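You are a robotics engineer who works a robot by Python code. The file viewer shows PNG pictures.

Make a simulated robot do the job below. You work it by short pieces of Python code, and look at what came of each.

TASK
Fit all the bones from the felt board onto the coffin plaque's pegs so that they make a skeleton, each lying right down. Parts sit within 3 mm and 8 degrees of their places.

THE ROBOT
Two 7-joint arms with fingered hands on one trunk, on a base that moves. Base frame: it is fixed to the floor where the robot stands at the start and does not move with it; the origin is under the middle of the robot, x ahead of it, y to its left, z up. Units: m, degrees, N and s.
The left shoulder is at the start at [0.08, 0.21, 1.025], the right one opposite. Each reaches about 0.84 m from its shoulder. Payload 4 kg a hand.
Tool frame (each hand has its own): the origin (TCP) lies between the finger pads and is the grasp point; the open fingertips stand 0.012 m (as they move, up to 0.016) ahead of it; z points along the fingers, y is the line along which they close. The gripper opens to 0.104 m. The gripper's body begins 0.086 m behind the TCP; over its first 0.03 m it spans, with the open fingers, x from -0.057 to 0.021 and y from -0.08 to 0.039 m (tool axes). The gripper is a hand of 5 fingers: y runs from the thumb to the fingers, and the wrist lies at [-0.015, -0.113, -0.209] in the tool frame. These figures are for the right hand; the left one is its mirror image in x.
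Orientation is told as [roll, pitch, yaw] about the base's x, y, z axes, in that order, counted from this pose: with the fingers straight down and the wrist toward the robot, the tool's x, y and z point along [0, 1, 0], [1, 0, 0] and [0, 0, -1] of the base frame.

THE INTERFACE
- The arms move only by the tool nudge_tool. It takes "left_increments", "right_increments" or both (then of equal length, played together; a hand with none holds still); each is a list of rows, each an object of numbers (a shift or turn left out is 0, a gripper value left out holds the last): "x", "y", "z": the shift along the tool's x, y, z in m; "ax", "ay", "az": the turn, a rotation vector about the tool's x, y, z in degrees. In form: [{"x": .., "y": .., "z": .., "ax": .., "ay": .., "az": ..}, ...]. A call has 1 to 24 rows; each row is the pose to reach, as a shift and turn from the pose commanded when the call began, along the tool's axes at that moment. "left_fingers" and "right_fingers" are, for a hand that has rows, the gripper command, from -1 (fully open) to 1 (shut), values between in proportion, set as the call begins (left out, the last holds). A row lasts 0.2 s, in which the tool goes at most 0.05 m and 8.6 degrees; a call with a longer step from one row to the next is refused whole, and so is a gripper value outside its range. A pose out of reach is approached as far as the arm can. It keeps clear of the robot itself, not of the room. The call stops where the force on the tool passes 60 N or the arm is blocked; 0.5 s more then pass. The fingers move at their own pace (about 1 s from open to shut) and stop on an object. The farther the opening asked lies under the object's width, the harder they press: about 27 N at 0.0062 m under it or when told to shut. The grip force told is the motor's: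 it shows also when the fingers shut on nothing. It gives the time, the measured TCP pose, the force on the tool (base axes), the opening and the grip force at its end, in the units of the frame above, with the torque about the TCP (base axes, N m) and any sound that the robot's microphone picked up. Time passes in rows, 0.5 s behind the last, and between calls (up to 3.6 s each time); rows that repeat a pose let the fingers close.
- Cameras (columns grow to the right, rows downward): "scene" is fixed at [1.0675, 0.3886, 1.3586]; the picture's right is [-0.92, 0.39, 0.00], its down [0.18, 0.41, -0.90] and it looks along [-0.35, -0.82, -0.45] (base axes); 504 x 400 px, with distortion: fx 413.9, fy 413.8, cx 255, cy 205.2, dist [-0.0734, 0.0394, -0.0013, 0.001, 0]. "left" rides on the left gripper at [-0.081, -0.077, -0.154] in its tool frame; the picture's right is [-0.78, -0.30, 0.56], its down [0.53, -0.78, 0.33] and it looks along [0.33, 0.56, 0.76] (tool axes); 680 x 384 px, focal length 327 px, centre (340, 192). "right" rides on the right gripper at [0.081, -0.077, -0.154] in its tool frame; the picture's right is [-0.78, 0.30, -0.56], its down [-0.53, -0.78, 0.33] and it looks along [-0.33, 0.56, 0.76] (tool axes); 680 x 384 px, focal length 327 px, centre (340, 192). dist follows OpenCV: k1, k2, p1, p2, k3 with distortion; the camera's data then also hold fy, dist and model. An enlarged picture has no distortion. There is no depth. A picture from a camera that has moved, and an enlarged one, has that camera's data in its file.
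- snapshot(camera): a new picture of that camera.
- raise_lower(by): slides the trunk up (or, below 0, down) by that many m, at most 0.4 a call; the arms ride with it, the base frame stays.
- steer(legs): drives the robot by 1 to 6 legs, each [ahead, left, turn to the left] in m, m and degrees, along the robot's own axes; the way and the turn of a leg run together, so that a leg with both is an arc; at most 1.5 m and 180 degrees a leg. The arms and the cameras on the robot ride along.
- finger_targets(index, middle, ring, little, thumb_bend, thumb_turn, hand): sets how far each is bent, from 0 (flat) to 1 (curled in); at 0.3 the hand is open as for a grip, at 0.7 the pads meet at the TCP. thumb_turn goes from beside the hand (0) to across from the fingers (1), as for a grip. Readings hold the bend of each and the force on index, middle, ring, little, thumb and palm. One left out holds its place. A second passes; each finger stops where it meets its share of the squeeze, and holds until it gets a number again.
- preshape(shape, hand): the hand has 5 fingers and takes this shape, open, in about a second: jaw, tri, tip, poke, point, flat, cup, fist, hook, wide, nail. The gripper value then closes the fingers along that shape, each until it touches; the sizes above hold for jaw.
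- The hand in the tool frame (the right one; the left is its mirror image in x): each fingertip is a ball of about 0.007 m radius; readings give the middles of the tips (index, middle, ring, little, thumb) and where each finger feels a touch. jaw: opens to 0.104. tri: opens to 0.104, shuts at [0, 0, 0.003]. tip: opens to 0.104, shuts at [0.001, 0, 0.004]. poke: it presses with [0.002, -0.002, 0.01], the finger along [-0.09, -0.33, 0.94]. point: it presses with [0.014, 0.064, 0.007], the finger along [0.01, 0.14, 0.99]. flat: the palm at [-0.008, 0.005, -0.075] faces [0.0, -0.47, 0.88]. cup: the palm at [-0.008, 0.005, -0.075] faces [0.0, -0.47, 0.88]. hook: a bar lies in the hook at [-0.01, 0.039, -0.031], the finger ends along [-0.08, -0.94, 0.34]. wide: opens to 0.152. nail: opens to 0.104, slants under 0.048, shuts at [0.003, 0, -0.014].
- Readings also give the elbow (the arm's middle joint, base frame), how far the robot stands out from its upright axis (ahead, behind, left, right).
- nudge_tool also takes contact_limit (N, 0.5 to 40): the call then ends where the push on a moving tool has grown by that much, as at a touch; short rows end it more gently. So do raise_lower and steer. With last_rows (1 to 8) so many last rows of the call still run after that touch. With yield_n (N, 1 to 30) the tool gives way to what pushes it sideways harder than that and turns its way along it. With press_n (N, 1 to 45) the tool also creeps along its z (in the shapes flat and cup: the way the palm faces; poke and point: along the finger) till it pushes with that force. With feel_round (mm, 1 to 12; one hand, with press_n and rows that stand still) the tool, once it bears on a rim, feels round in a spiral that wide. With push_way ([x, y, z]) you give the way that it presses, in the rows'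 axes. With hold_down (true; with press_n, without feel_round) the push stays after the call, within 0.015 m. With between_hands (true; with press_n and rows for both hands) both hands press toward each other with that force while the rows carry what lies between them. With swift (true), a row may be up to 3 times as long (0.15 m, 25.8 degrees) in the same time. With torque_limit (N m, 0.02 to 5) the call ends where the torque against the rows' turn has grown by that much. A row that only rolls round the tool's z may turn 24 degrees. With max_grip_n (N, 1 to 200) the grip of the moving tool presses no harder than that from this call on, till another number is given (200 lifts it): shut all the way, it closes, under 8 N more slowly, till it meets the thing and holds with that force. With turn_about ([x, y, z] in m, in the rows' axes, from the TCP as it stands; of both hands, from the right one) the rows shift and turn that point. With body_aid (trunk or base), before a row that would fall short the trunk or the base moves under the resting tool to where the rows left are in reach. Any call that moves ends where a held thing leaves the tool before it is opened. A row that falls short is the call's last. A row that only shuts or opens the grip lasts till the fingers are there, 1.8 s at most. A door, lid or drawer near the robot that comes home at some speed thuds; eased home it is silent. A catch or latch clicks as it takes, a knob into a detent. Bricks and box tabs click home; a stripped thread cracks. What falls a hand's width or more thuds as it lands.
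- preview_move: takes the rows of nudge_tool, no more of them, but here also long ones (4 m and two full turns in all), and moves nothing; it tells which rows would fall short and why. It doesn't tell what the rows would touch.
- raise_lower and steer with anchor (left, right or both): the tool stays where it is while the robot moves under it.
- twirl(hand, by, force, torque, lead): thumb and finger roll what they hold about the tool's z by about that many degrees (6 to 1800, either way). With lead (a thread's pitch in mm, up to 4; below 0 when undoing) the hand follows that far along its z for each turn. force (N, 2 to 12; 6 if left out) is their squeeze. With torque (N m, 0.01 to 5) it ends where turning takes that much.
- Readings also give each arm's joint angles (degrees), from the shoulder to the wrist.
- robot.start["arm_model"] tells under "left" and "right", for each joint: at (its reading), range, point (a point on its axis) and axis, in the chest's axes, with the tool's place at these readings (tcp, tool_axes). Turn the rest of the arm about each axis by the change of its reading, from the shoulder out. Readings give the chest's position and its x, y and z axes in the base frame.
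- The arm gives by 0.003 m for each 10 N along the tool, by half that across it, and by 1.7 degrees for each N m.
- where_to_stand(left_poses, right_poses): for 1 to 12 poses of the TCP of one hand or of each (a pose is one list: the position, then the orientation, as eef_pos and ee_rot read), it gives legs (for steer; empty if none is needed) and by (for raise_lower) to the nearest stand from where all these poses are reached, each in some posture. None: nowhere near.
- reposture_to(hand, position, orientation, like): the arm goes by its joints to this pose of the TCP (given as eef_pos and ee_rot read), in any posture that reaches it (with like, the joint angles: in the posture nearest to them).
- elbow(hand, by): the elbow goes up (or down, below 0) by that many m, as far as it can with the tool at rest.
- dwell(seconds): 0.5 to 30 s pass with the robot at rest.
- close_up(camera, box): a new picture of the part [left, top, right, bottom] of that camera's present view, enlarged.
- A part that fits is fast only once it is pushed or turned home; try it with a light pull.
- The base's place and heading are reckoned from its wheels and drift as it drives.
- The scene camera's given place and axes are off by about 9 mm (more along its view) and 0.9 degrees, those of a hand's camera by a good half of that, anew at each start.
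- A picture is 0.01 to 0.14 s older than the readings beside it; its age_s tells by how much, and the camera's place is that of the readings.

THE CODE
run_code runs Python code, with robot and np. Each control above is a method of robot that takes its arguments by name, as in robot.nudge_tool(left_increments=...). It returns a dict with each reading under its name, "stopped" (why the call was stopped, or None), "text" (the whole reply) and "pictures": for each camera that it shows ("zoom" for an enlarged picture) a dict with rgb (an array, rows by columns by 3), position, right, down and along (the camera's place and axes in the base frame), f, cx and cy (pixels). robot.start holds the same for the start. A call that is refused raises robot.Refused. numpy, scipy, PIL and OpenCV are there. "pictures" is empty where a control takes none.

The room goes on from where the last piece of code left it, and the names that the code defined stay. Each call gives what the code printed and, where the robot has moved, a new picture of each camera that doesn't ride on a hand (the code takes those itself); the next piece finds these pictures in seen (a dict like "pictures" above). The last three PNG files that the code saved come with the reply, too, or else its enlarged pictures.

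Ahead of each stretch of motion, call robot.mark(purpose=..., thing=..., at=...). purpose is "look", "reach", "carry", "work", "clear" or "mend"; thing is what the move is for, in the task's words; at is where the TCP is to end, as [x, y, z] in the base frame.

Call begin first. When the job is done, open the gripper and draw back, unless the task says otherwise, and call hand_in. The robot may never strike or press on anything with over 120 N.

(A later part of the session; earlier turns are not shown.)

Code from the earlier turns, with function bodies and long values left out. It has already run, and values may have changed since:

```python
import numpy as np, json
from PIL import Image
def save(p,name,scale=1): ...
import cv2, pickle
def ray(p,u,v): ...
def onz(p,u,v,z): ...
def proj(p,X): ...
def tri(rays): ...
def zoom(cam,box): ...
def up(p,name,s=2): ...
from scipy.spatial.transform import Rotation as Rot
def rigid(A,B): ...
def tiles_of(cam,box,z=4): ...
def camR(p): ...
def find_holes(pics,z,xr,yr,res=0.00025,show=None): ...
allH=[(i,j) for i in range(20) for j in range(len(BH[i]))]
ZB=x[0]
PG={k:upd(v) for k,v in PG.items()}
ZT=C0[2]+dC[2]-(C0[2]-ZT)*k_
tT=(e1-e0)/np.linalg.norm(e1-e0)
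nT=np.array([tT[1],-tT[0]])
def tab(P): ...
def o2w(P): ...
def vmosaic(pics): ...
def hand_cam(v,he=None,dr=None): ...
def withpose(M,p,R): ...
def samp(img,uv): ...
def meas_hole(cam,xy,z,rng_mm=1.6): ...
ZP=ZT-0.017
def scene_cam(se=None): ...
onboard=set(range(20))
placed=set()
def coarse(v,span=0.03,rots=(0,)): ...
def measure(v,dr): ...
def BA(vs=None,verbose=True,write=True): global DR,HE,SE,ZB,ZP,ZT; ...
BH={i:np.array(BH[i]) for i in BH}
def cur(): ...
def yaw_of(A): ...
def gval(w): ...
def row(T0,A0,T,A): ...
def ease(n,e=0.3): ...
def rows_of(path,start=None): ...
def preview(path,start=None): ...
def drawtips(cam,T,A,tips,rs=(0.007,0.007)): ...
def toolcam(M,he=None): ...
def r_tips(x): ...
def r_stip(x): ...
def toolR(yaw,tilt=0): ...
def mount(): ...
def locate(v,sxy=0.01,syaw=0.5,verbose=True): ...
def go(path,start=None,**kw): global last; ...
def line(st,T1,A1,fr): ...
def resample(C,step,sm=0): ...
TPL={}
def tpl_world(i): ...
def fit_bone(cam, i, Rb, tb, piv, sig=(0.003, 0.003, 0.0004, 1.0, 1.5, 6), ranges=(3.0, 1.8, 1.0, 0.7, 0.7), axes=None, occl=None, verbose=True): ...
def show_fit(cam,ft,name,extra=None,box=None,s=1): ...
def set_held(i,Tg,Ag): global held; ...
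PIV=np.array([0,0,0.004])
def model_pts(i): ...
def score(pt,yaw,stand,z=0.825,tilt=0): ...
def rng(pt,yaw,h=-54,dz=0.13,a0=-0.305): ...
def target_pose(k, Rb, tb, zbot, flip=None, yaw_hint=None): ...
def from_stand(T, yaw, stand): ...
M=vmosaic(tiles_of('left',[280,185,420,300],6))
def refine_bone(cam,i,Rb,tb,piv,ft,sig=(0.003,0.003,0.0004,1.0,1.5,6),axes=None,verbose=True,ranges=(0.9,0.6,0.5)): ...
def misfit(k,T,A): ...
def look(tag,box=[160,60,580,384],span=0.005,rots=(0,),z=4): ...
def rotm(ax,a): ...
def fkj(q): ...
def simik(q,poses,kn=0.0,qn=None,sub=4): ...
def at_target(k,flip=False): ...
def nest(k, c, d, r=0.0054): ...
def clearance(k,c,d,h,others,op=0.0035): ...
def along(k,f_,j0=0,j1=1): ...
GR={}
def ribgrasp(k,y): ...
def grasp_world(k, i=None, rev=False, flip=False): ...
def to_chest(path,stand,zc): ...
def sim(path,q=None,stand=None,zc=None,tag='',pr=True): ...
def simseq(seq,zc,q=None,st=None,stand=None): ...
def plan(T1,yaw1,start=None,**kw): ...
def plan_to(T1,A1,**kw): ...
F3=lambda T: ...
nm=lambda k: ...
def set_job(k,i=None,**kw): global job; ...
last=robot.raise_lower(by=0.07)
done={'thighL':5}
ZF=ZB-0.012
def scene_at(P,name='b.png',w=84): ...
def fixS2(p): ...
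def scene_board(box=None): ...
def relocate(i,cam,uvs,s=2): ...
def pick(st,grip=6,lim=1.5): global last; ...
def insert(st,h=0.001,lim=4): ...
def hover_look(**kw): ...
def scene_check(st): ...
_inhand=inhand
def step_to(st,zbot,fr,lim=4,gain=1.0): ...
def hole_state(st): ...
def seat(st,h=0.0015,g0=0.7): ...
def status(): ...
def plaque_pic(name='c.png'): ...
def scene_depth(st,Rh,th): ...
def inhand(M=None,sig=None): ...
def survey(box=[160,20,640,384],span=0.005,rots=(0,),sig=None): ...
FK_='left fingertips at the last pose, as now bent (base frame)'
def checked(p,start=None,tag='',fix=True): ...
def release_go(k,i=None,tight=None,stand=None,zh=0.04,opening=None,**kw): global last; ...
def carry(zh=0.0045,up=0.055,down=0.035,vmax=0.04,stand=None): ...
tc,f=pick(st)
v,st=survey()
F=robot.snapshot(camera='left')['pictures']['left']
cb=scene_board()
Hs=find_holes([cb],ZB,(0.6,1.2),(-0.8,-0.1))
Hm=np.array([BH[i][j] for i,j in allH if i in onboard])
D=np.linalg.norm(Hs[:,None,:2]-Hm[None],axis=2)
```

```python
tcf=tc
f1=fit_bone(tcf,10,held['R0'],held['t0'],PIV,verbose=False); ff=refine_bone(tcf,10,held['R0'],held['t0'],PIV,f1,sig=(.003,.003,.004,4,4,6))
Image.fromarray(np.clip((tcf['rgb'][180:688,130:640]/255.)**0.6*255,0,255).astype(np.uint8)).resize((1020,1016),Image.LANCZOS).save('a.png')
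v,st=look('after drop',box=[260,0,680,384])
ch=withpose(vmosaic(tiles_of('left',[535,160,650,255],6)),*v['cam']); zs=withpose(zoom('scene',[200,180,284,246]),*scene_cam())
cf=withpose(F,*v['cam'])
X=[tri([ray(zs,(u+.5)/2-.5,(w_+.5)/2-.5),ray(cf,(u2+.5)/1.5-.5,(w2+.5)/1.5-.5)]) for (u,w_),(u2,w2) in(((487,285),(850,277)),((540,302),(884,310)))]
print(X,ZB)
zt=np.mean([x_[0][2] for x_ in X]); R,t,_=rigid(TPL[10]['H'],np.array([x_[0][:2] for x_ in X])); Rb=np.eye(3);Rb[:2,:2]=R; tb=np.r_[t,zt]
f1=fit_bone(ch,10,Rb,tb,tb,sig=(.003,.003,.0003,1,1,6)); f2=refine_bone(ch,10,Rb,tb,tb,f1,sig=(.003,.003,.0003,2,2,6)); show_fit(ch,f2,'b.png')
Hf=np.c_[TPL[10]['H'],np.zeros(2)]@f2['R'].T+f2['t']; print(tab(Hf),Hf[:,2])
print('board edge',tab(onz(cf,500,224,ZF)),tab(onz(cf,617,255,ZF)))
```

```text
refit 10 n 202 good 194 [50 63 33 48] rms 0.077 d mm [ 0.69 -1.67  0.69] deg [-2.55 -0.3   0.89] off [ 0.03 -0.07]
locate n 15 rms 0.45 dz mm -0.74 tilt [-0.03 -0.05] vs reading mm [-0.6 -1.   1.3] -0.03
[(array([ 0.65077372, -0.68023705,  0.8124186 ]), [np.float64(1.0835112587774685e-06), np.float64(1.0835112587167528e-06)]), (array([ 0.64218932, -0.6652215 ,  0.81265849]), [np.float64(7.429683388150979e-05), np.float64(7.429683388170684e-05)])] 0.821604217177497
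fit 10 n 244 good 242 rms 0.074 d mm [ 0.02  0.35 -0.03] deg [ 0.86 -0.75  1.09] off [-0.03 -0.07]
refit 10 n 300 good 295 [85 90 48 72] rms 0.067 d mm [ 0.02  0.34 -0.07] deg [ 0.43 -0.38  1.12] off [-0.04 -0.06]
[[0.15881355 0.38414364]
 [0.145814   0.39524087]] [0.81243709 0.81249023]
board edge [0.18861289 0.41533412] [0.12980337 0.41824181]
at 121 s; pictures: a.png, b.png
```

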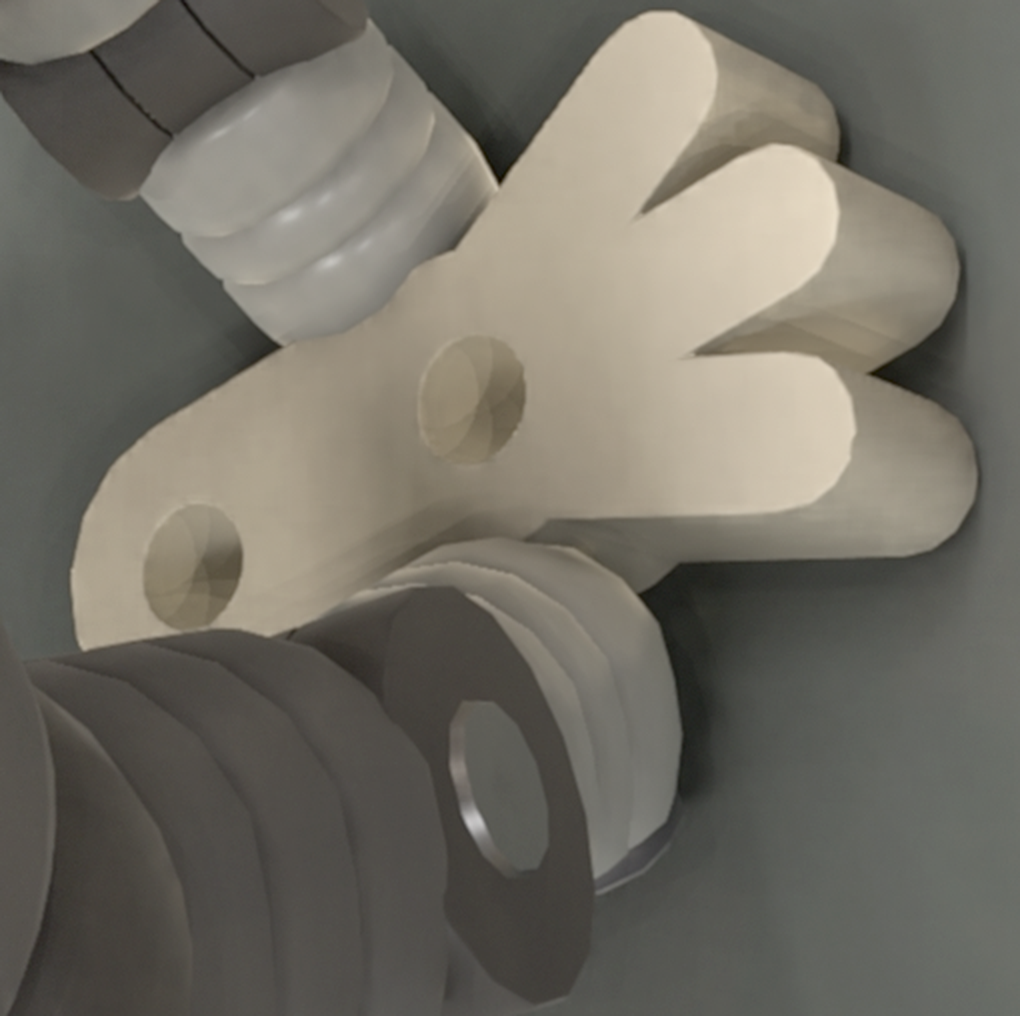

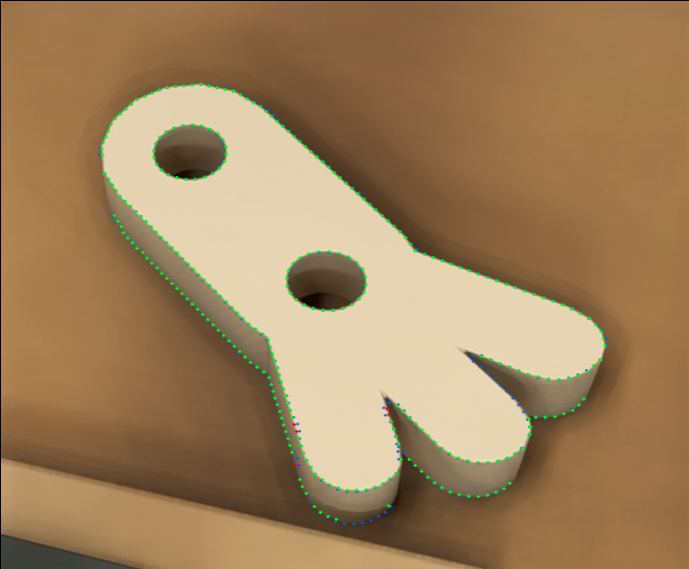

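```python
ROLL=0.0
BH[10]=Hf[:,:2].copy(); ZFOOT=Hf[:,2].mean()-0.012
c,d=along('footR',0.010); GR['footR']=(c,d+90); c,d=along('footL',0.011); GR['footL']=(c,d-90)
set_job('footR'); job['zf']=ZFOOT
p=plan(np.r_[job['pk'],ZFOOT+0.04],job['py'],down=0.03); q=sim(p,tag='to foot')
p2=plan(np.r_[job['pk'],ZFOOT+0.012],job['py'],start=p[-1]); q=sim(p2,q,tag='down')
p3=plan(np.r_[job['pl'],ZP+0.014],job['ly'],up=0.08,down=0.06,start=p2[-1]); q=sim(p3,q,tag='place')
preview(p+p2)
```

```text
job footR 10 pick [0.151 0.391] -130 place [0.135 0.213] -31 w 14.9
to foot        n14 err 0/0 elbclr 0.124 elb b 0.48 end elb [-0.02  0.58  0.95] minmarg 0 j6 endmarg 2 q [102, 26, -67, 97, 63, -113, -94]
down           n2 err 0/0 elbclr 0.139 elb b 0.58 end elb [-0.03  0.58  0.94] minmarg 3 j1 endmarg 3 q [104, 23, -69, 93, 59, -111, -99]
place          n18 err 0/0 elbclr 0.133 elb b 0.42 end elb [-0.21  0.42  0.95] minmarg 1 j6 endmarg 20 q [87, -25, -72, 113, -24, -67, -1]
preview 16 every row is in reach | left fingertips at the last pose, as now bent (base frame): [[0.645, -0.667, 0.809], [0.658, -0.67, 0.861], [0.669, -0.682, 0.869], [0.677, -0.691, 0.875], [0.657, -0.66, 0.81]]
at 121 s; pictures: scene
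```

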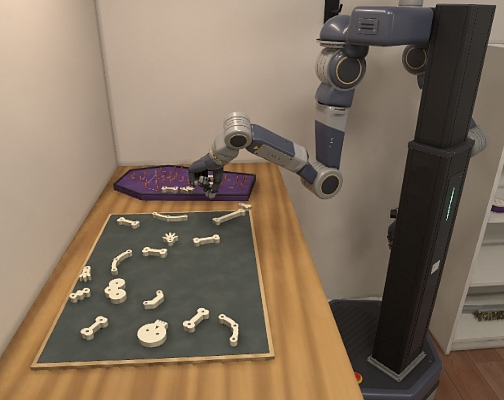

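```python
robot.mark(purpose='mend',thing='dropped foot',at=F3(np.r_[job['pk'],ZFOOT+0.012]))
go(checked(plan(np.r_[job['pk'],ZFOOT+0.04],job['py'],down=0.03)),left_fingers=gval(job['w']+0.009))
v,st=look('over foot',box=[230,10,680,384])
M=vmosaic(tiles_of('left',[300,200,440,330],6)); ch=withpose(M,*v['cam'])
R,t=tpl_world(10); Rb=np.eye(3);Rb[:2,:2]=R; tb=np.r_[t,ZFOOT+0.012]
f1=fit_bone(ch,10,Rb,tb,tb,sig=(.003,.003,.0001,.2,.2,6)); show_fit(ch,f1,'a.png')
print(np.round(st[1].T@(np.r_[job['pk'],ZFOOT+0.0122]-st[0])*1000,1),last['left_fingertips'],last['left_joint angles']); z=scene_at(st[0]-[0,0,0.02])
```

```text
n14 err 0/0 elbclr 0.124 elb b 0.48 end elb [-0.02  0.58  0.95] minmarg 0 j6 endmarg 2 q [102, 26, -67, 97, 63, -113, -94]
aim fix mm [ 1.1  0.7 -0.7]
t 124.3 tab [0.152  0.3913 0.8407] yaw -130.5 F [-0.7, 0.7, 0.7] gap 0.0221 grip 0.1 elb [-0.02  0.58  0.95] 
Traceback (most recent call last):
  File "code63", line 4, in <module>
    v,st=look('over foot',box=[230,10,680,384])
         ~~~~^^^^^^^^^^^^^^^^^^^^^^^^^^^^^^^^^^
  File "code37", line 6, in look
    locate(v,verbose=False)
    ~~~~~~^^^^^^^^^^^^^^^^^
  File "code29", line 10, in locate
    s=least_squares(f,np.zeros(6),x_scale=0.001,loss='soft_l1',f_scale=2); e=s.x
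  File "code29", line 8, in f
    d=(L-p0-e[:3])@(Rot.from_rotvec(e[3:]).as_matrix()@R0_); sg=np.hypot(0.0001,0.00012/d[:,2:])
       ~^~~
ValueError: operands could not be broadcast together with shapes (0,) (3,)
at 124 s; pictures: scene, 732_zoom.png, 733_zoom.png, 734_zoom.png
```

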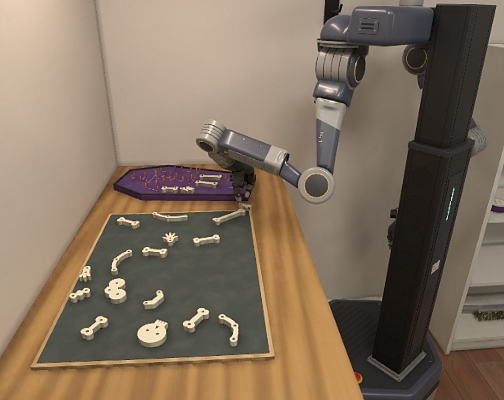

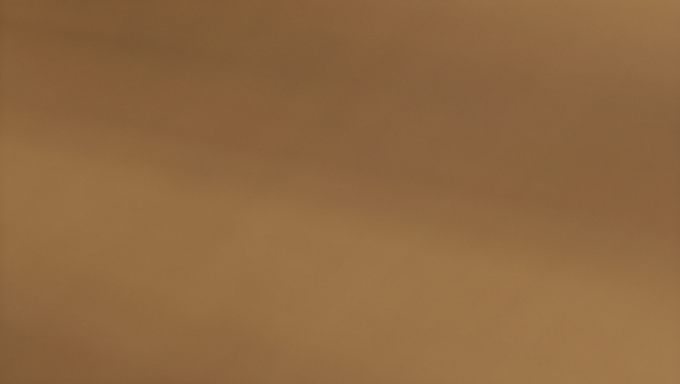

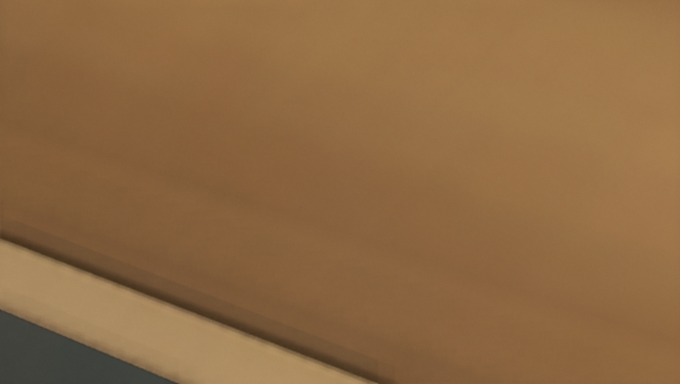

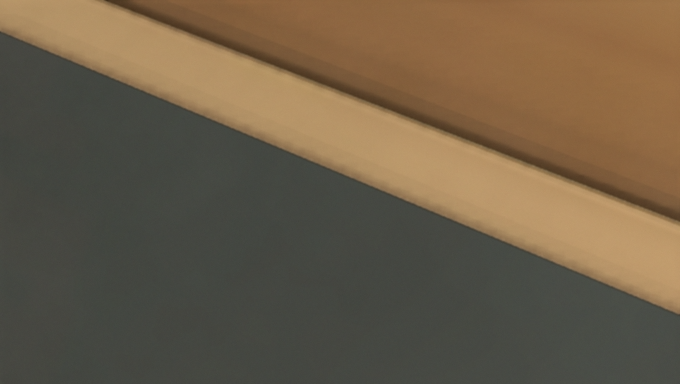

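```python
def hover_look(wide=False):
    i=job['i']; zf=job.get('zf',ZF); R,t=tpl_world(i)
    F=robot.snapshot(camera='left')['pictures']['left']; v=dict(R=camR(F),p=np.array(F['position'])); T_,A_=cur()
    p,Rc=hand_cam(v); pm,Rm=mount(); A=Rc@Rm.T; T=(p-A@pm+T_)/2; p=T+A@pm
    uv=proj(withpose(F,p,Rc),np.c_[TPL[i]['P']@R.T+t,np.full(len(TPL[i]['P']),zf+0.012)]); m=22
    box=[max(0,uv[:,0].min()-m),max(0,uv[:,1].min()-m),min(680,uv[:,0].max()+m+10),min(384,uv[:,1].max()+m)]
    ch=withpose(vmosaic(tiles_of('left',box,6)),p,Rc); Rb=np.eye(3);Rb[:2,:2]=R; tb=np.r_[t,zf+0.012]; sg=(.004,.004,.0001,.1,.1,3)
    f1=fit_bone(ch,i,Rb,tb,tb,sig=sg,ranges=(4,3,1.8,1,.7,.7),verbose=False); f=refine_bone(ch,i,Rb,tb,tb,f1,sig=sg); show_fit(ch,f,'d.png')
    if f['good'].sum()<80: raise RuntimeError('poor fit')
    # where the hand is, in the map, as told by this bone
    Rd=Rb@f['R'].T; st=(Rd@(T-f['t'])+tb,Rd@A)
    print('to go (tool mm)',np.round(st[1].T@(np.r_[job['pk'],zf+0.0122]-st[0])*1000,1)); return v,st
v,st=hover_look(); print(last['left_fingertips'],last['left_joint angles']); z=scene_at(st[0]-[0,0,0.02])
```

```text
refit 10 n 257 good 251 [74 78 41 58] rms 0.068 d mm [ 0.69  0.7  -0.01] deg [-0.01  0.01  0.07] off [-0.03 -0.05]
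to go (tool mm) [-0.2 -0.3 28. ]
[[-0.0002, 0.0191, 0.0043], [0.0092, -0.0024, -0.0466], [0.0254, -0.0078, -0.055], [0.0359, -0.0093, -0.0621], [0.0003, -0.0197, 0.0021]] [102.4, 25.2, -66.1, 96.6, 62.4, -113.9, -95.2]
at 124 s; pictures: d.png, b.png
```

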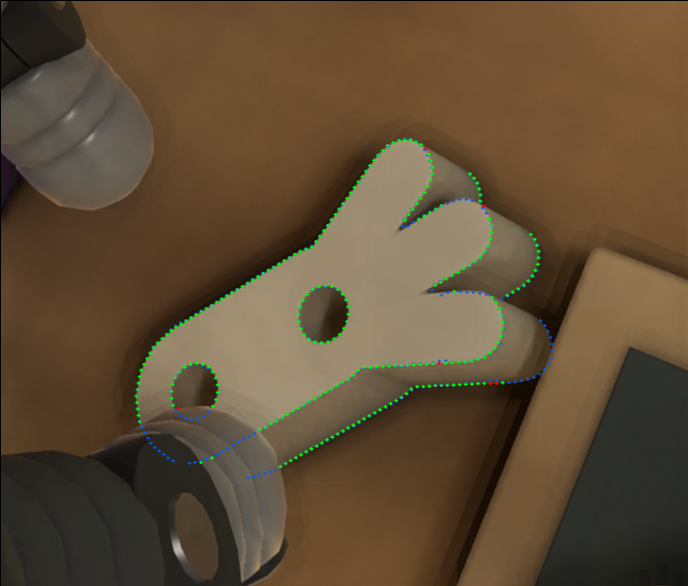

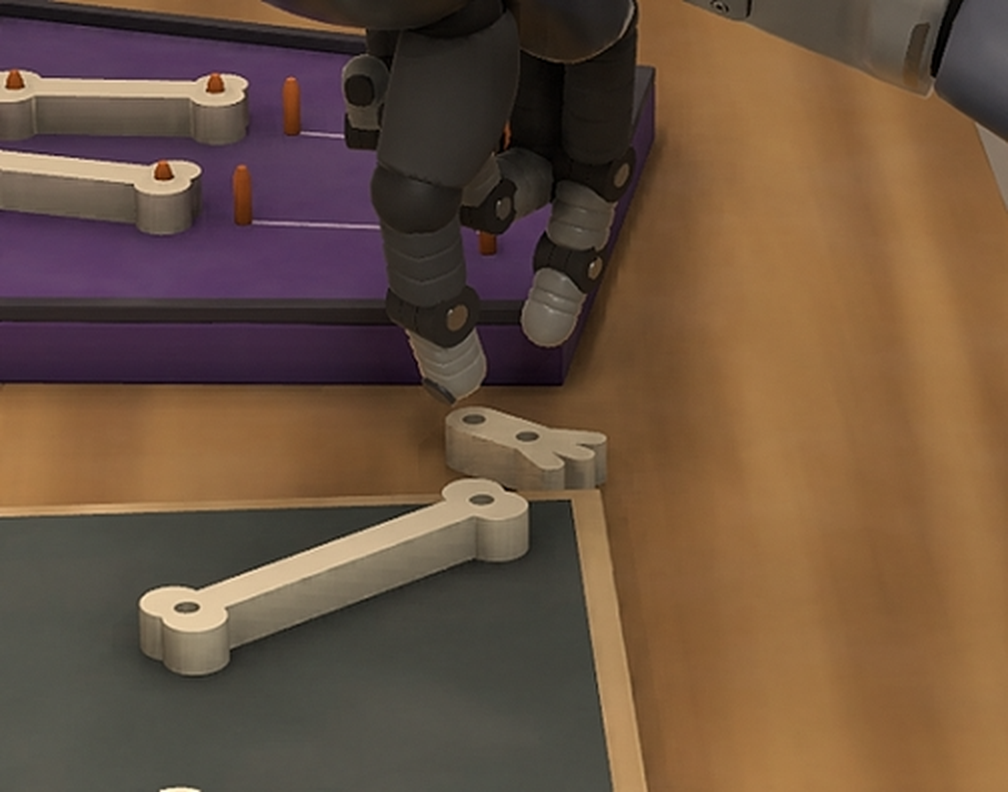

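```python
def touchinfo(): print('  forces',last['left_finger forces'],'touch',[l for l in last['text'].split('\n') if l.startswith('left_touch')],'tips',last['left_fingertips'][0],last['left_fingertips'][4])
def pick(st,grip=4,press=2.5,dy=0.0008):
    global last
    zf=job.get('zf',ZF); Ag=toolR(job['py']); Tg=np.r_[job['pk'],zf+0.0122]+Ag[:,1]*dy
    go(line(st,Tg+[0,0,0.0015],Ag,[(.6,.2),(1,.6),(1,.9),(1,1)]),start=st)
    if max(last['left_finger forces'])>3 or last['stopped']: touchinfo(); raise RuntimeError('early touch')
    last=robot.nudge_tool(left_increments=[{}]*3,press_n=press); status(); touchinfo()
    last=robot.nudge_tool(left_increments=[{}],left_fingers=1,max_grip_n=grip,press_n=press); status(); touchinfo()
    set_held(job['i'],np.r_[Tg[:2],ZF+0.0122],Ag); held['box']=job.get('box',[280,185,420,300])
    tc,f=inhand(); show_fit(tc,f,'a.png'); return tc,f
tc,f=pick(st)
last=robot.nudge_tool(left_increments=[dict(z=-0.003),dict(z=-0.006),dict(z=-0.006),dict(z=-0.006)]); status(); touchinfo()
tc,f=_inhand(None,(0.003,0.003,0.002,3,3,6)); show_fit(tc,f,'c.png'); z=scene_at(cur()[0])
```

```text
t 125.3 tab [0.1504 0.3877 0.8137] yaw -130.4 F [0.0, 0.6, 0.2] gap 0.0221 grip 0.1 elb [-0.03  0.58  0.95] 
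t 126.1 tab [0.1528 0.3905 0.8138] yaw -130.4 F [-0.3, -0.9, 1.5] gap 0.0223 grip 0.1 elb [-0.04  0.57  0.95] 
  forces [0.6, 0.0, 0.0, 0.0, 0.1, 0.0] touch ['left_touch: [[-0.0035, 0.021, 0.013], -, -, -, -]'] tips [-0.0002, 0.0191, 0.0043] [0.0003, -0.0197, 0.0021]
t 127.2 tab [0.1529 0.3906 0.8138] yaw -130.4 F [-0.3, -0.5, 1.6] gap 0.0099 grip 3.9 elb [-0.04  0.57  0.95] 
  forces [6.1, 0.1, 0.0, 0.1, 4.5, 0.0] touch ['left_touch: [[-0.0027, 0.0078, 0.0059], -, -, -, [-0.0009, -0.0063, 0.0025]]'] tips [-0.0009, 0.0117, 0.0034] [0.0004, -0.0134, 0.0031]
refit 10 n 216 good 209 [55 67 48 39] rms 0.078 d mm [-1.42 -0.08  0.13] deg [ 0.99 -0.17  2.09] off [-0.04 -0.04]
t 128.2 tab [0.1514 0.3895 0.819 ] yaw -130.4 F [-0.8, -0.1, 0.4] gap 0.0084 grip 4.3 elb [-0.03  0.57  0.95] 
  forces [5.2, 0.0, 0.0, 0.0, 5.2, 0.0] touch ['left_touch: [[-0.0016, 0.0069, 0.0041], -, -, -, [-0.0002, -0.0072, 0.0041]]'] tips [-0.0009, 0.0117, 0.0034] [0.0004, -0.0134, 0.0031]
refit 10 n 226 good 220 [53 64 48 55] rms 0.078 d mm [-0.84  0.64  0.91] deg [1.08 0.34 2.69] off [ 0.   -0.05]
at 128 s; pictures: scene, a.png, c.png, b.png
```

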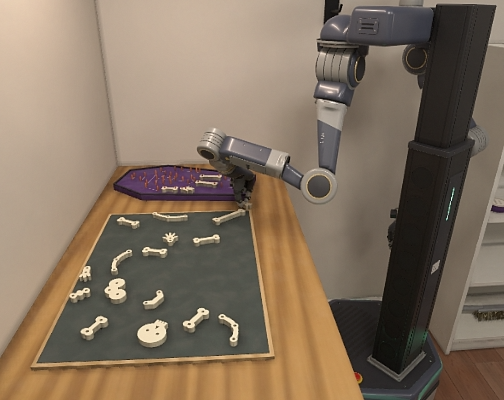

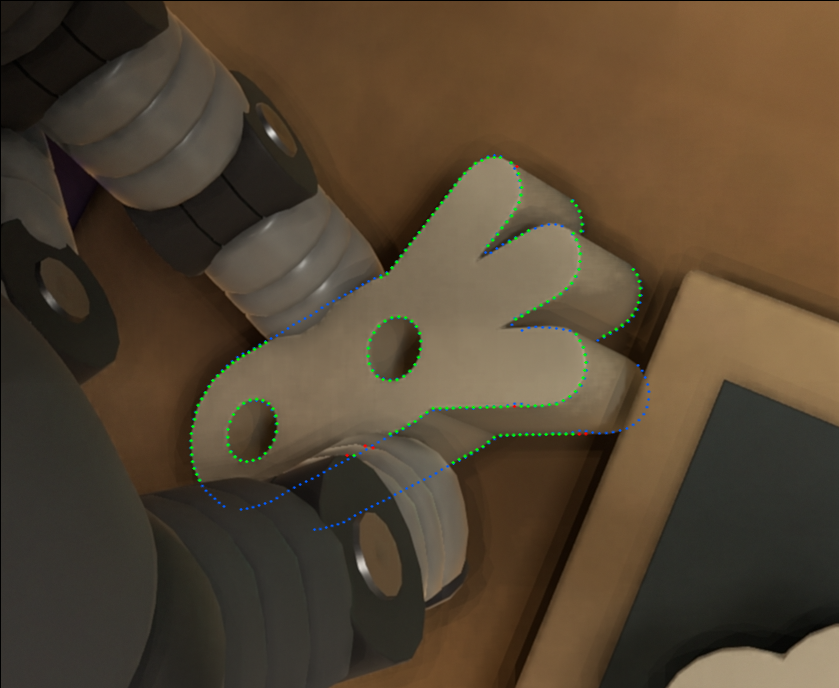

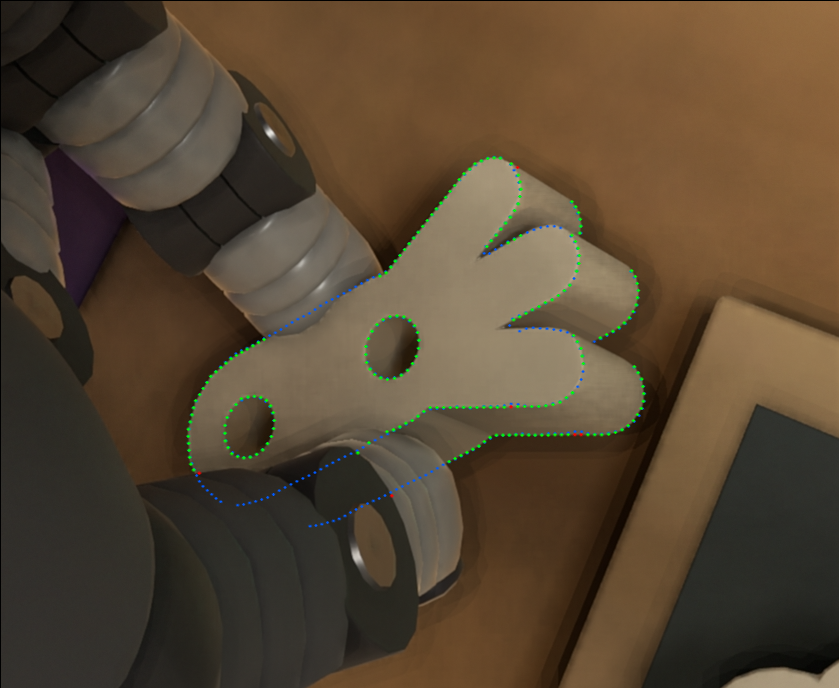

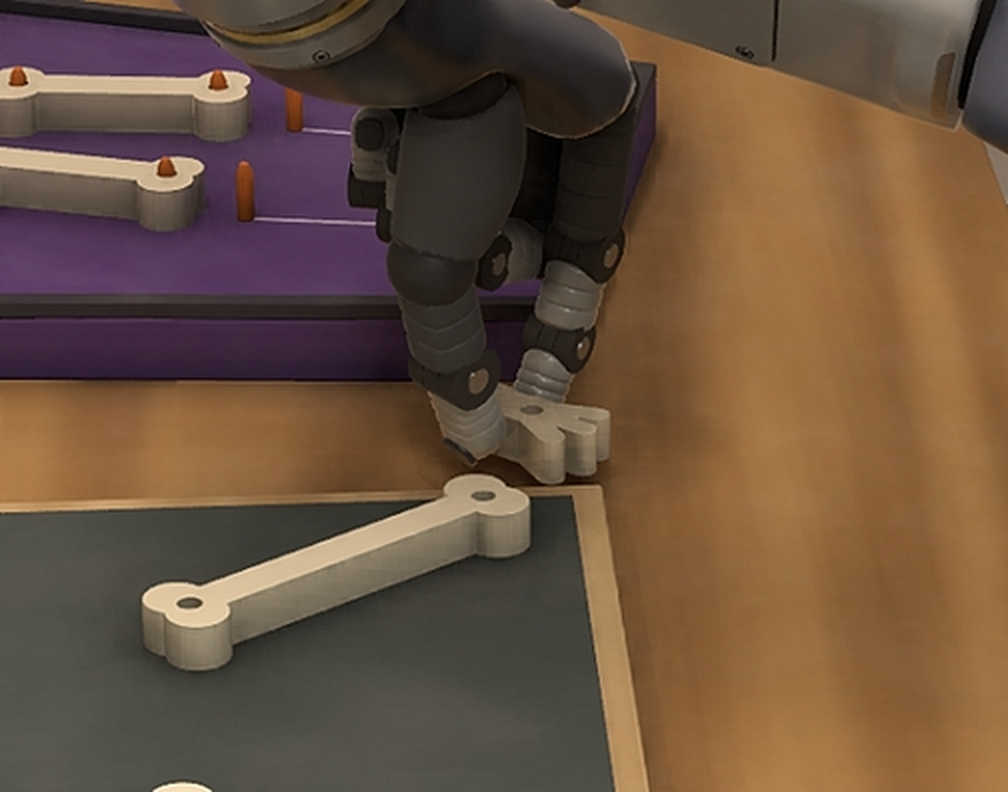

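```python
M1=tc['rgb'].copy()
last=robot.dwell(seconds=2); status(); touchinfo()
tc,f=_inhand(None,(0.003,0.003,0.002,3,3,6))
def shift(A_,B_,box):
    x0,y0,x1,y1=box; g=lambda I:np.float32(I[y0:y1,x0:x1].mean(2)); return np.round(cv2.phaseCorrelate(g(A_),g(B_),cv2.createHanningWindow((x1-x0,y1-y0),cv2.CV_32F))[0],2)
print('thumb',shift(M1,tc['rgb'],(300,450,480,620)),'index',shift(M1,tc['rgb'],(180,150,380,320)),'bone',shift(M1,tc['rgb'],(380,140,660,440)))
```

```text
t 130.2 tab [0.1513 0.3894 0.819 ] yaw -130.4 F [0.7, 0.1, -0.6] gap 0.0082 grip 3.8 elb [-0.03  0.57  0.95] 
  forces [5.2, 0.0, 0.0, 0.0, 5.2, 0.0] touch ['left_touch: [[-0.001, 0.0072, 0.0034], -, -, -, [-0.001, -0.0068, 0.0028]]'] tips [-0.0009, 0.0117, 0.0034] [-0.0015, -0.0125, 0.0024]
refit 10 n 224 good 220 [53 64 48 55] rms 0.081 d mm [-1.12  0.69  0.94] deg [0.82 0.18 1.22] off [ 0.   -0.05]
thumb [ 4.38 -3.11] index [-0.05 -0.13] bone [ 0.02 -7.62]
at 130 s; pictures: scene, 759_zoom.png, 760_zoom.png, 761_zoom.png
```

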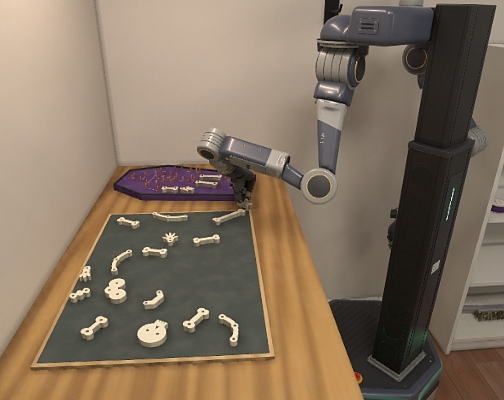

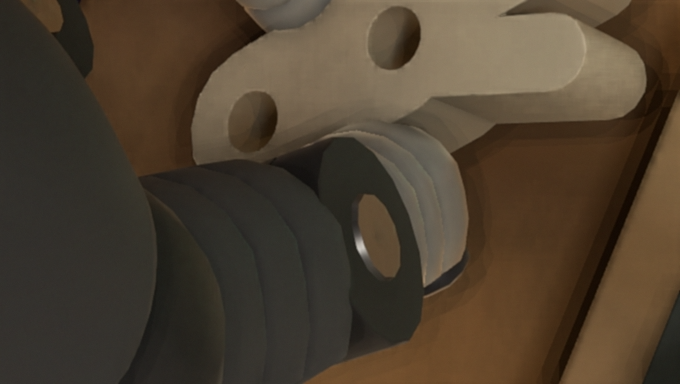

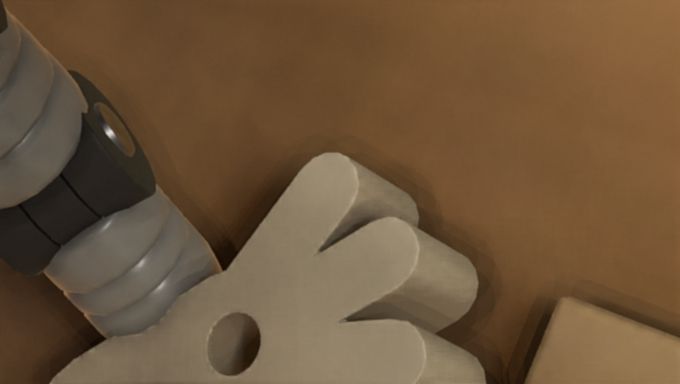

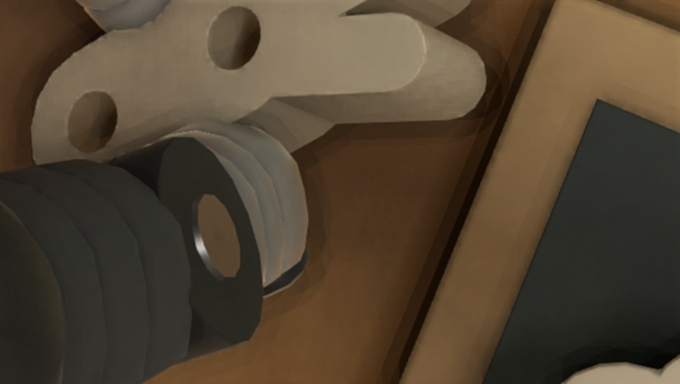

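```python
ROLL=-1.2
def path_clear(p):
    allp=np.vstack(list(PG.values())); out=[]
    for (Ta,_),(Tb,_) in zip(p[:-4],p[1:-3]):
        for f_ in(0.33,0.67,1):
            T=Ta+(Tb-Ta)*f_
            if np.linalg.norm(allp-T[:2],axis=1).min()<0.06 and np.linalg.norm(T[:2]-p[-1][0][:2])>0.003: out.append(T[2]-0.013-ZT)
    return round(min(out)*1000,1) if out else None
def carry(zh=0.0045,up=0.055,down=0.035,vmax=0.035,stand=None,lift=True):
    Rn=Rot.from_rotvec(np.radians([0,0,0.7])).as_matrix()@held['R0'] if lift else held['R']; tn=Rn@held['R'].T@(held['t']-PIV)+PIV
    Tp,Ap,fl=target_pose(job['k'],Rn,tn,ZT+zh,flip=job['kw'].get('flip',False)); held['flip']=fl
    robot.mark(purpose='carry',thing=nm(job['k'])+' to its pegs',at=F3(Tp-[0,0,zh+0.016]))
    T0,A0_=cur(); s1=(T0+[0,0,0.012],A0_); pre=[(T0+[0,0,0.004],A0_),s1]
    if stand:
        T1,y1=from_stand(Tp+[0,0,0.03],yaw_of(Ap),stand); p=pre+plan(T1,y1,up=up-0.012,start=s1,vmax=vmax)
    else:
        p=pre+plan_to(Tp+[0,0,0.008],Ap,up=up-0.012,down=down,start=s1,vmax=vmax)+[(Tp+[0,0,0.003],Ap),(Tp,Ap)]
        c=path_clear(p); print('clear over pegs',c)
        if c is not None and c<10: raise RuntimeError('low path')
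    go(checked(p))
    if last['stopped']: raise RuntimeError('stopped')
held['t0']=held['t0']+[0,0,0.0007]; tc,f=inhand()
carry(up=0.08,lift=False); v,st=survey(box=[100,0,640,384]); scene_check(st)
```

```text
refit 10 n 223 good 219 [53 63 48 55] rms 0.082 d mm [-1.21  0.61  0.07] deg [0.79 0.13 1.25] off [-0.01 -0.05]
clear over pegs 28.9
               n21 err 0/0 elbclr 0.134 elb b 0.43 end elb [-0.2   0.43  0.95] minmarg 0 j6 endmarg 20 q [87, -22, -75, 116, -25, -71, 3]
aim fix mm [-0.4 -0.3  2.5]
t 134.9 tab [0.1338 0.2153 0.8529] yaw -29.7 F [-0.4, -0.4, -0.1] gap 0.0079 grip 3.5 elb [-0.15  0.47  0.93] 
locate n 13 rms 0.71 dz mm -0.0 tilt [-0.02 -0.08] vs reading mm [-0.  -0.8  0.9] -0.12
refit 10 n 236 good 228 [74 56 46 52] rms 0.084 d mm [-1.16  0.51  0.07] deg [1.28 0.06 1.46] off [-0.02 -0.08]
scene depth mm -0.4 q 2.11
refit 10 n 236 good 227 [74 56 46 51] rms 0.085 d mm [-1.14  0.54  0.12] deg [ 1.24 -0.02  1.5 ] off [-0.03 -0.07]
hole-peg mm (a,b) [[-1.53, 0.29], [-1.75, 0.28]] above tips [5.2 5.2]
at 135 s; pictures: scene, a.png, b.png
```

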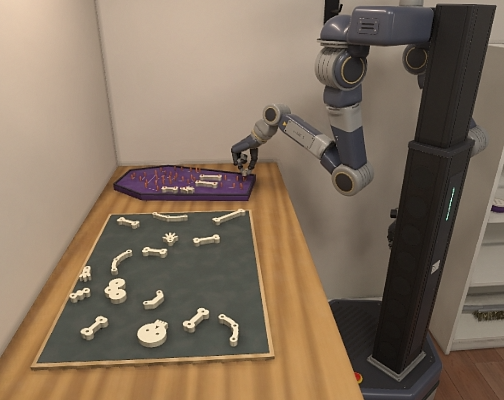

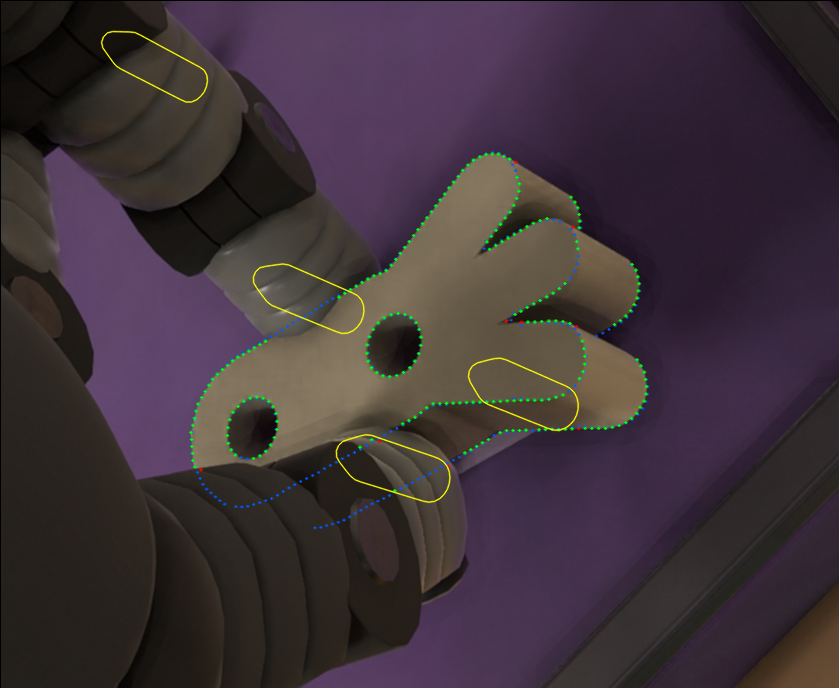

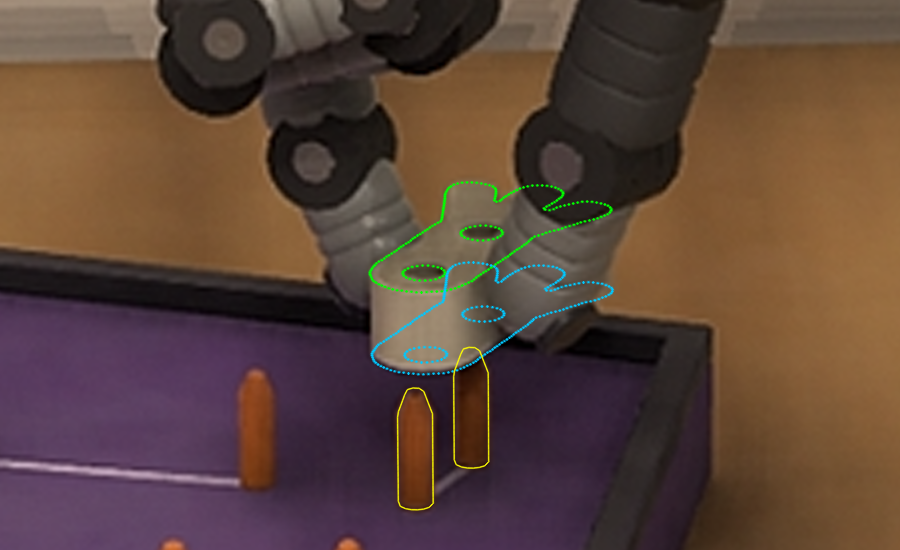

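```python
_survey=survey
def survey(box=[100,0,640,384],**kw): return _survey(box=box,**kw)
v,st=seat(st,h=0.003); scene_check(st)
```

```text
t 136.5 tab [0.1369 0.2134 0.8475] yaw -29.3 F [-0.4, 0.6, 0.2] gap 0.0079 grip 4.4 elb [-0.15  0.48  0.93] 
locate n 16 rms 0.57 dz mm -0.38 tilt [0.03 0.02] vs reading mm [ 0.5 -0.6  1.4] -0.03
refit 10 n 229 good 221 [65 55 46 55] rms 0.08 d mm [-1.16  0.53  0.06] deg [ 0.94 -0.1   1.61] off [-0.06 -0.08]
scene depth mm -0.26 q 2.05
hole-peg mm (a,b) [[2.14, -1.29], [2.01, -1.36]] above tips [0.4 0.4]
err mm [ 2.11 -1.34  0.61] deg [0.32 0.12 0.12]
t 137.4 tab [0.1359 0.2147 0.8483] yaw -28.8 F [1.2, -0.4, 0.0] gap 0.0079 grip 4.2 elb [-0.16  0.47  0.93] 
locate n 14 rms 0.57 dz mm 0.68 tilt [ 0.03 -0.05] vs reading mm [ 0.1 -0.4  0.5] -0.04
refit 10 n 235 good 229 [74 58 46 51] rms 0.089 d mm [-1.13  0.53  0.12] deg [ 1.43 -0.01  1.48] off [-0.02 -0.07]
scene depth mm -0.36 q 1.93
refit 10 n 234 good 227 [73 58 46 50] rms 0.09 d mm [-1.11  0.55  0.16] deg [ 1.39 -0.05  1.51] off [-0.03 -0.07]
hole-peg mm (a,b) [[0.45, 0.04], [0.48, -0.12]] above tips [0.2 0.3]
err mm [0.61 0.02 0.48] deg [-0.2  -0.42 -0.25]
t 138.9 tab [0.1344 0.2156 0.8337] yaw -29.3 F [0.3, -1.8, 0.5] gap 0.0075 grip 3.7 elb [-0.18  0.47  0.94] 
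locate n 16 rms 1.09 dz mm 0.33 tilt [-0.05 -0.09] vs reading mm [ 0.8 -0.8 -0.2] -0.05
refit 10 n 226 good 217 [62 54 47 54] rms 0.077 d mm [-1.26  0.78  0.09] deg [ 0.96 -0.34  1.6 ] off [-0.06 -0.11]
scene depth mm -0.11 q 1.74
hole-peg mm (a,b) [[0.13, 0.56], [-0.0, 0.49]] above tips [-14.9 -14.9]
err mm [-0.11  0.77 -0.98] deg [0.12 0.29 0.16]
at 139 s; pictures: scene, a.png, b.png
```

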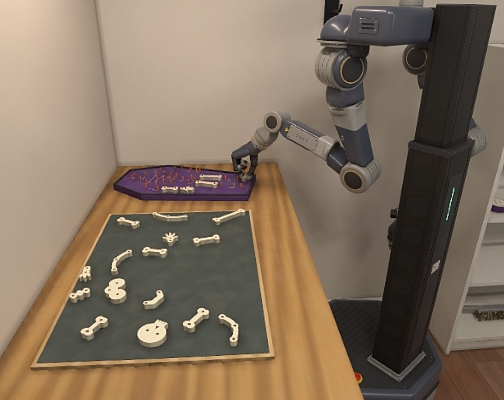

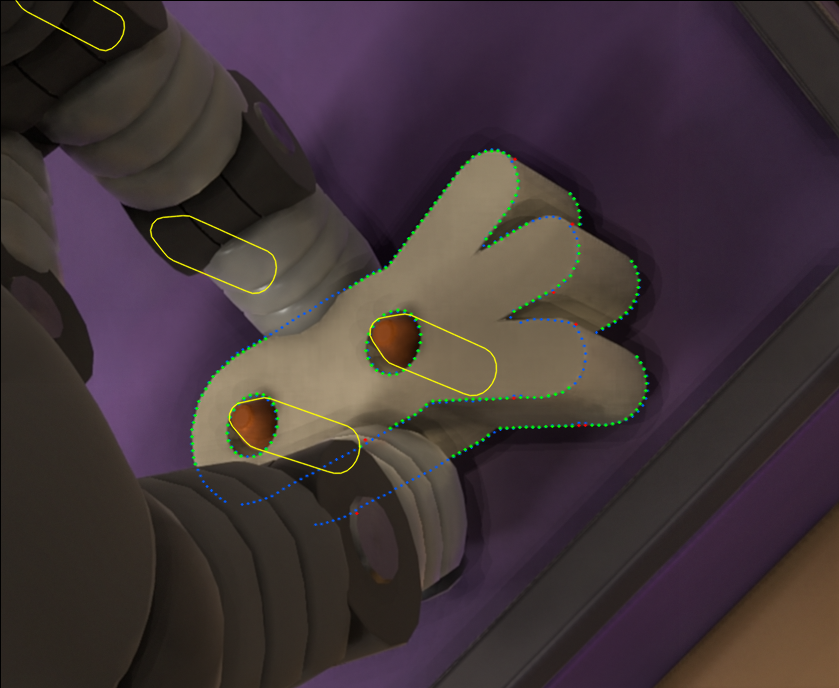

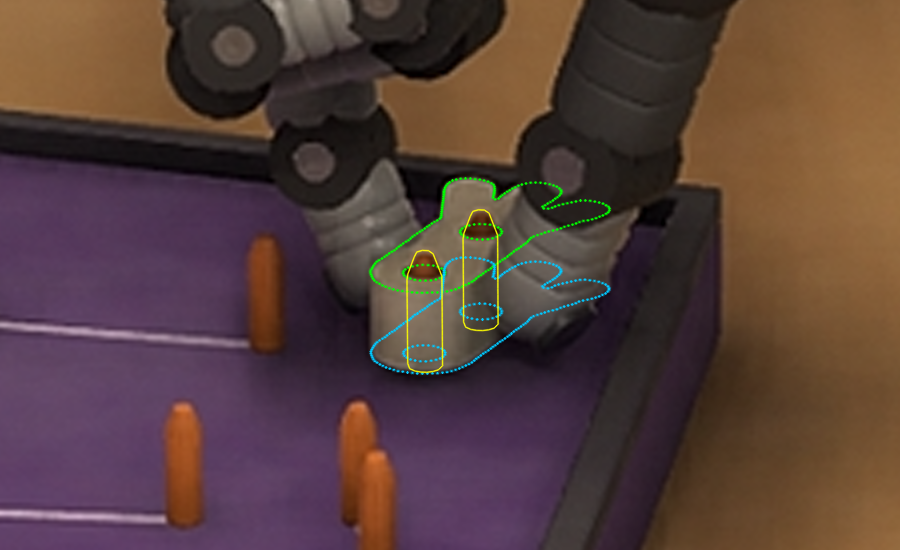

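```python
def pick(st,grip=4,press=2.5,dy=0.0005):
    global last
    zf=job.get('zf',ZF); Ag=toolR(job['py']); Tg=np.r_[job['pk'],zf+0.0125]+Ag[:,1]*dy
    go(line(st,Tg+[0,0,0.001],Ag,[(.6,.2),(1,.6),(1,.9),(1,1)]),start=st)
    if max(last['left_finger forces'])>4 or last['stopped']: touchinfo(); raise RuntimeError('early touch')
    if max(last['left_finger forces'])<1.2:
        last=robot.nudge_tool(left_increments=[{}]*3,press_n=press); status()
    touchinfo()
    if cur()[0][2]>Tg[2]+0.003: raise RuntimeError('high')
    last=robot.nudge_tool(left_increments=[{}],left_fingers=1,max_grip_n=grip,press_n=press); status(); touchinfo()
    set_held(job['i'],np.r_[Tg[:2],ZF+0.0125],Ag); held['box']=job.get('box',[280,185,420,300])
    tc,f=inhand(); show_fit(tc,f,'d.png')
    if f['good'].sum()<80 or abs(np.degrees(f['x'][3]))>2.4: raise RuntimeError('check grip')
    return tc,f
release_go('handR',tight=0.006); v,st=hover_look(); plaque_pic()
tc,f=pick(st); carry(); v,st=survey(); scene_check(st)
```

```text
job handR 7 pick [0.349 0.603] 6 place [0.302 0.124] -110 w 13.9
               n19 err 0/0 elbclr 0.132 elb b 0.47 end elb [-0.04  0.55  0.94] minmarg 7 j1 endmarg 7 q [100, 20, -32, 93, 15, -72, -7]
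aim fix mm [ 2.3 -0.7  0.5]
t 141.0 tab [0.1342 0.2162 0.8512] yaw -29.3 F [0.0, 0.8, 1.2] gap 0.0208 grip 0.0 elb [-0.17  0.47  0.94] 
               n15 err 0/0 elbclr 0.132 elb b 0.46 end elb [-0.04  0.55  0.94] minmarg 6 j1 endmarg 6 q [101, 20, -33, 93, 15, -72, -7]
aim fix mm [ 1.9 -0.1  0.3]
t 145.1 tab [0.3512 0.6037 0.8497] yaw 6.1 F [-0.1, -0.4, 0.2] gap 0.0262 grip 0.1 elb [-0.03  0.53  0.94] 
refit 7 n 320 good 310 [ 93 132  48  37] rms 0.063 d mm [-0.23  0.72 -0.01] deg [-0.01 -0.01 -0.03] off [-0.01  0.03]
to go (tool mm) [ 0.3 -1.6 27.5]
t 146.3 tab [0.3487 0.6032 0.8219] yaw 6.0 F [-0.6, 0.0, 0.3] gap 0.0261 grip 0.1 elb [-0.04  0.52  0.93] 
t 147.2 tab [0.3488 0.6036 0.8215] yaw 6.1 F [0.0, 0.0, 2.7] gap 0.0285 grip 0.0 elb [-0.04  0.52  0.93] 
  forces [0.0, 0.0, 0.0, 0.1, 2.7, 0.0] touch ['left_touch: [-, -, -, -, [-0.0045, -0.0248, 0.0117]]'] tips [0.0001, 0.021, 0.0042] [-0.0003, -0.0219, 0.0037]
t 149.1 tab [0.3478 0.6035 0.8219] yaw 6.1 F [-1.0, -0.3, 2.2] gap 0.0086 grip 3.8 elb [-0.04  0.52  0.93] 
  forces [4.1, 0.0, 0.0, 0.0, 6.2, 0.1] touch ['left_touch: [[-0.0009, 0.0052, 0.0032], -, -, -, [-0.0018, -0.0101, 0.0058]]'] tips [-0.001, 0.0098, 0.0039] [0.0, -0.0131, 0.003]
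refit 7 n 309 good 299 [ 96 127  48  28] rms 0.061 d mm [-1.83 -0.73  0.09] deg [ 0.34 -0.43  1.37] off [0.01 0.02]
clear over pegs 26.3
               n22 err 0/0 elbclr 0.125 elb b 0.43 end elb [0.14 0.43 1.03] minmarg 19 j1 endmarg 36 q [37, 53, -36, 46, 64, -79, -72]
aim fix mm [-0.7 -0.6 -0.2]
t 154.6 tab [0.3014 0.1213 0.8509] yaw -109.4 F [-0.1, -0.7, -0.8] gap 0.0087 grip 4.3 elb [0.13 0.43 1.03] 
locate n 4 rms 0.36 dz mm -0.94 tilt [0.   0.01] vs reading mm [ 0.6 -0.   1.8] -0.06
refit 7 n 340 good 333 [101 118  47  67] rms 0.061 d mm [-1.9  -0.54  0.06] deg [1.3  0.81 1.08] off [-0.    0.03]
scene depth mm -0.19 q 1.7
hole-peg mm (a,b) [[-0.92, -0.52], [-0.82, -0.47]] above tips [4.3 4.2]
at 155 s; pictures: scene, d.png, a.png, b.png
```

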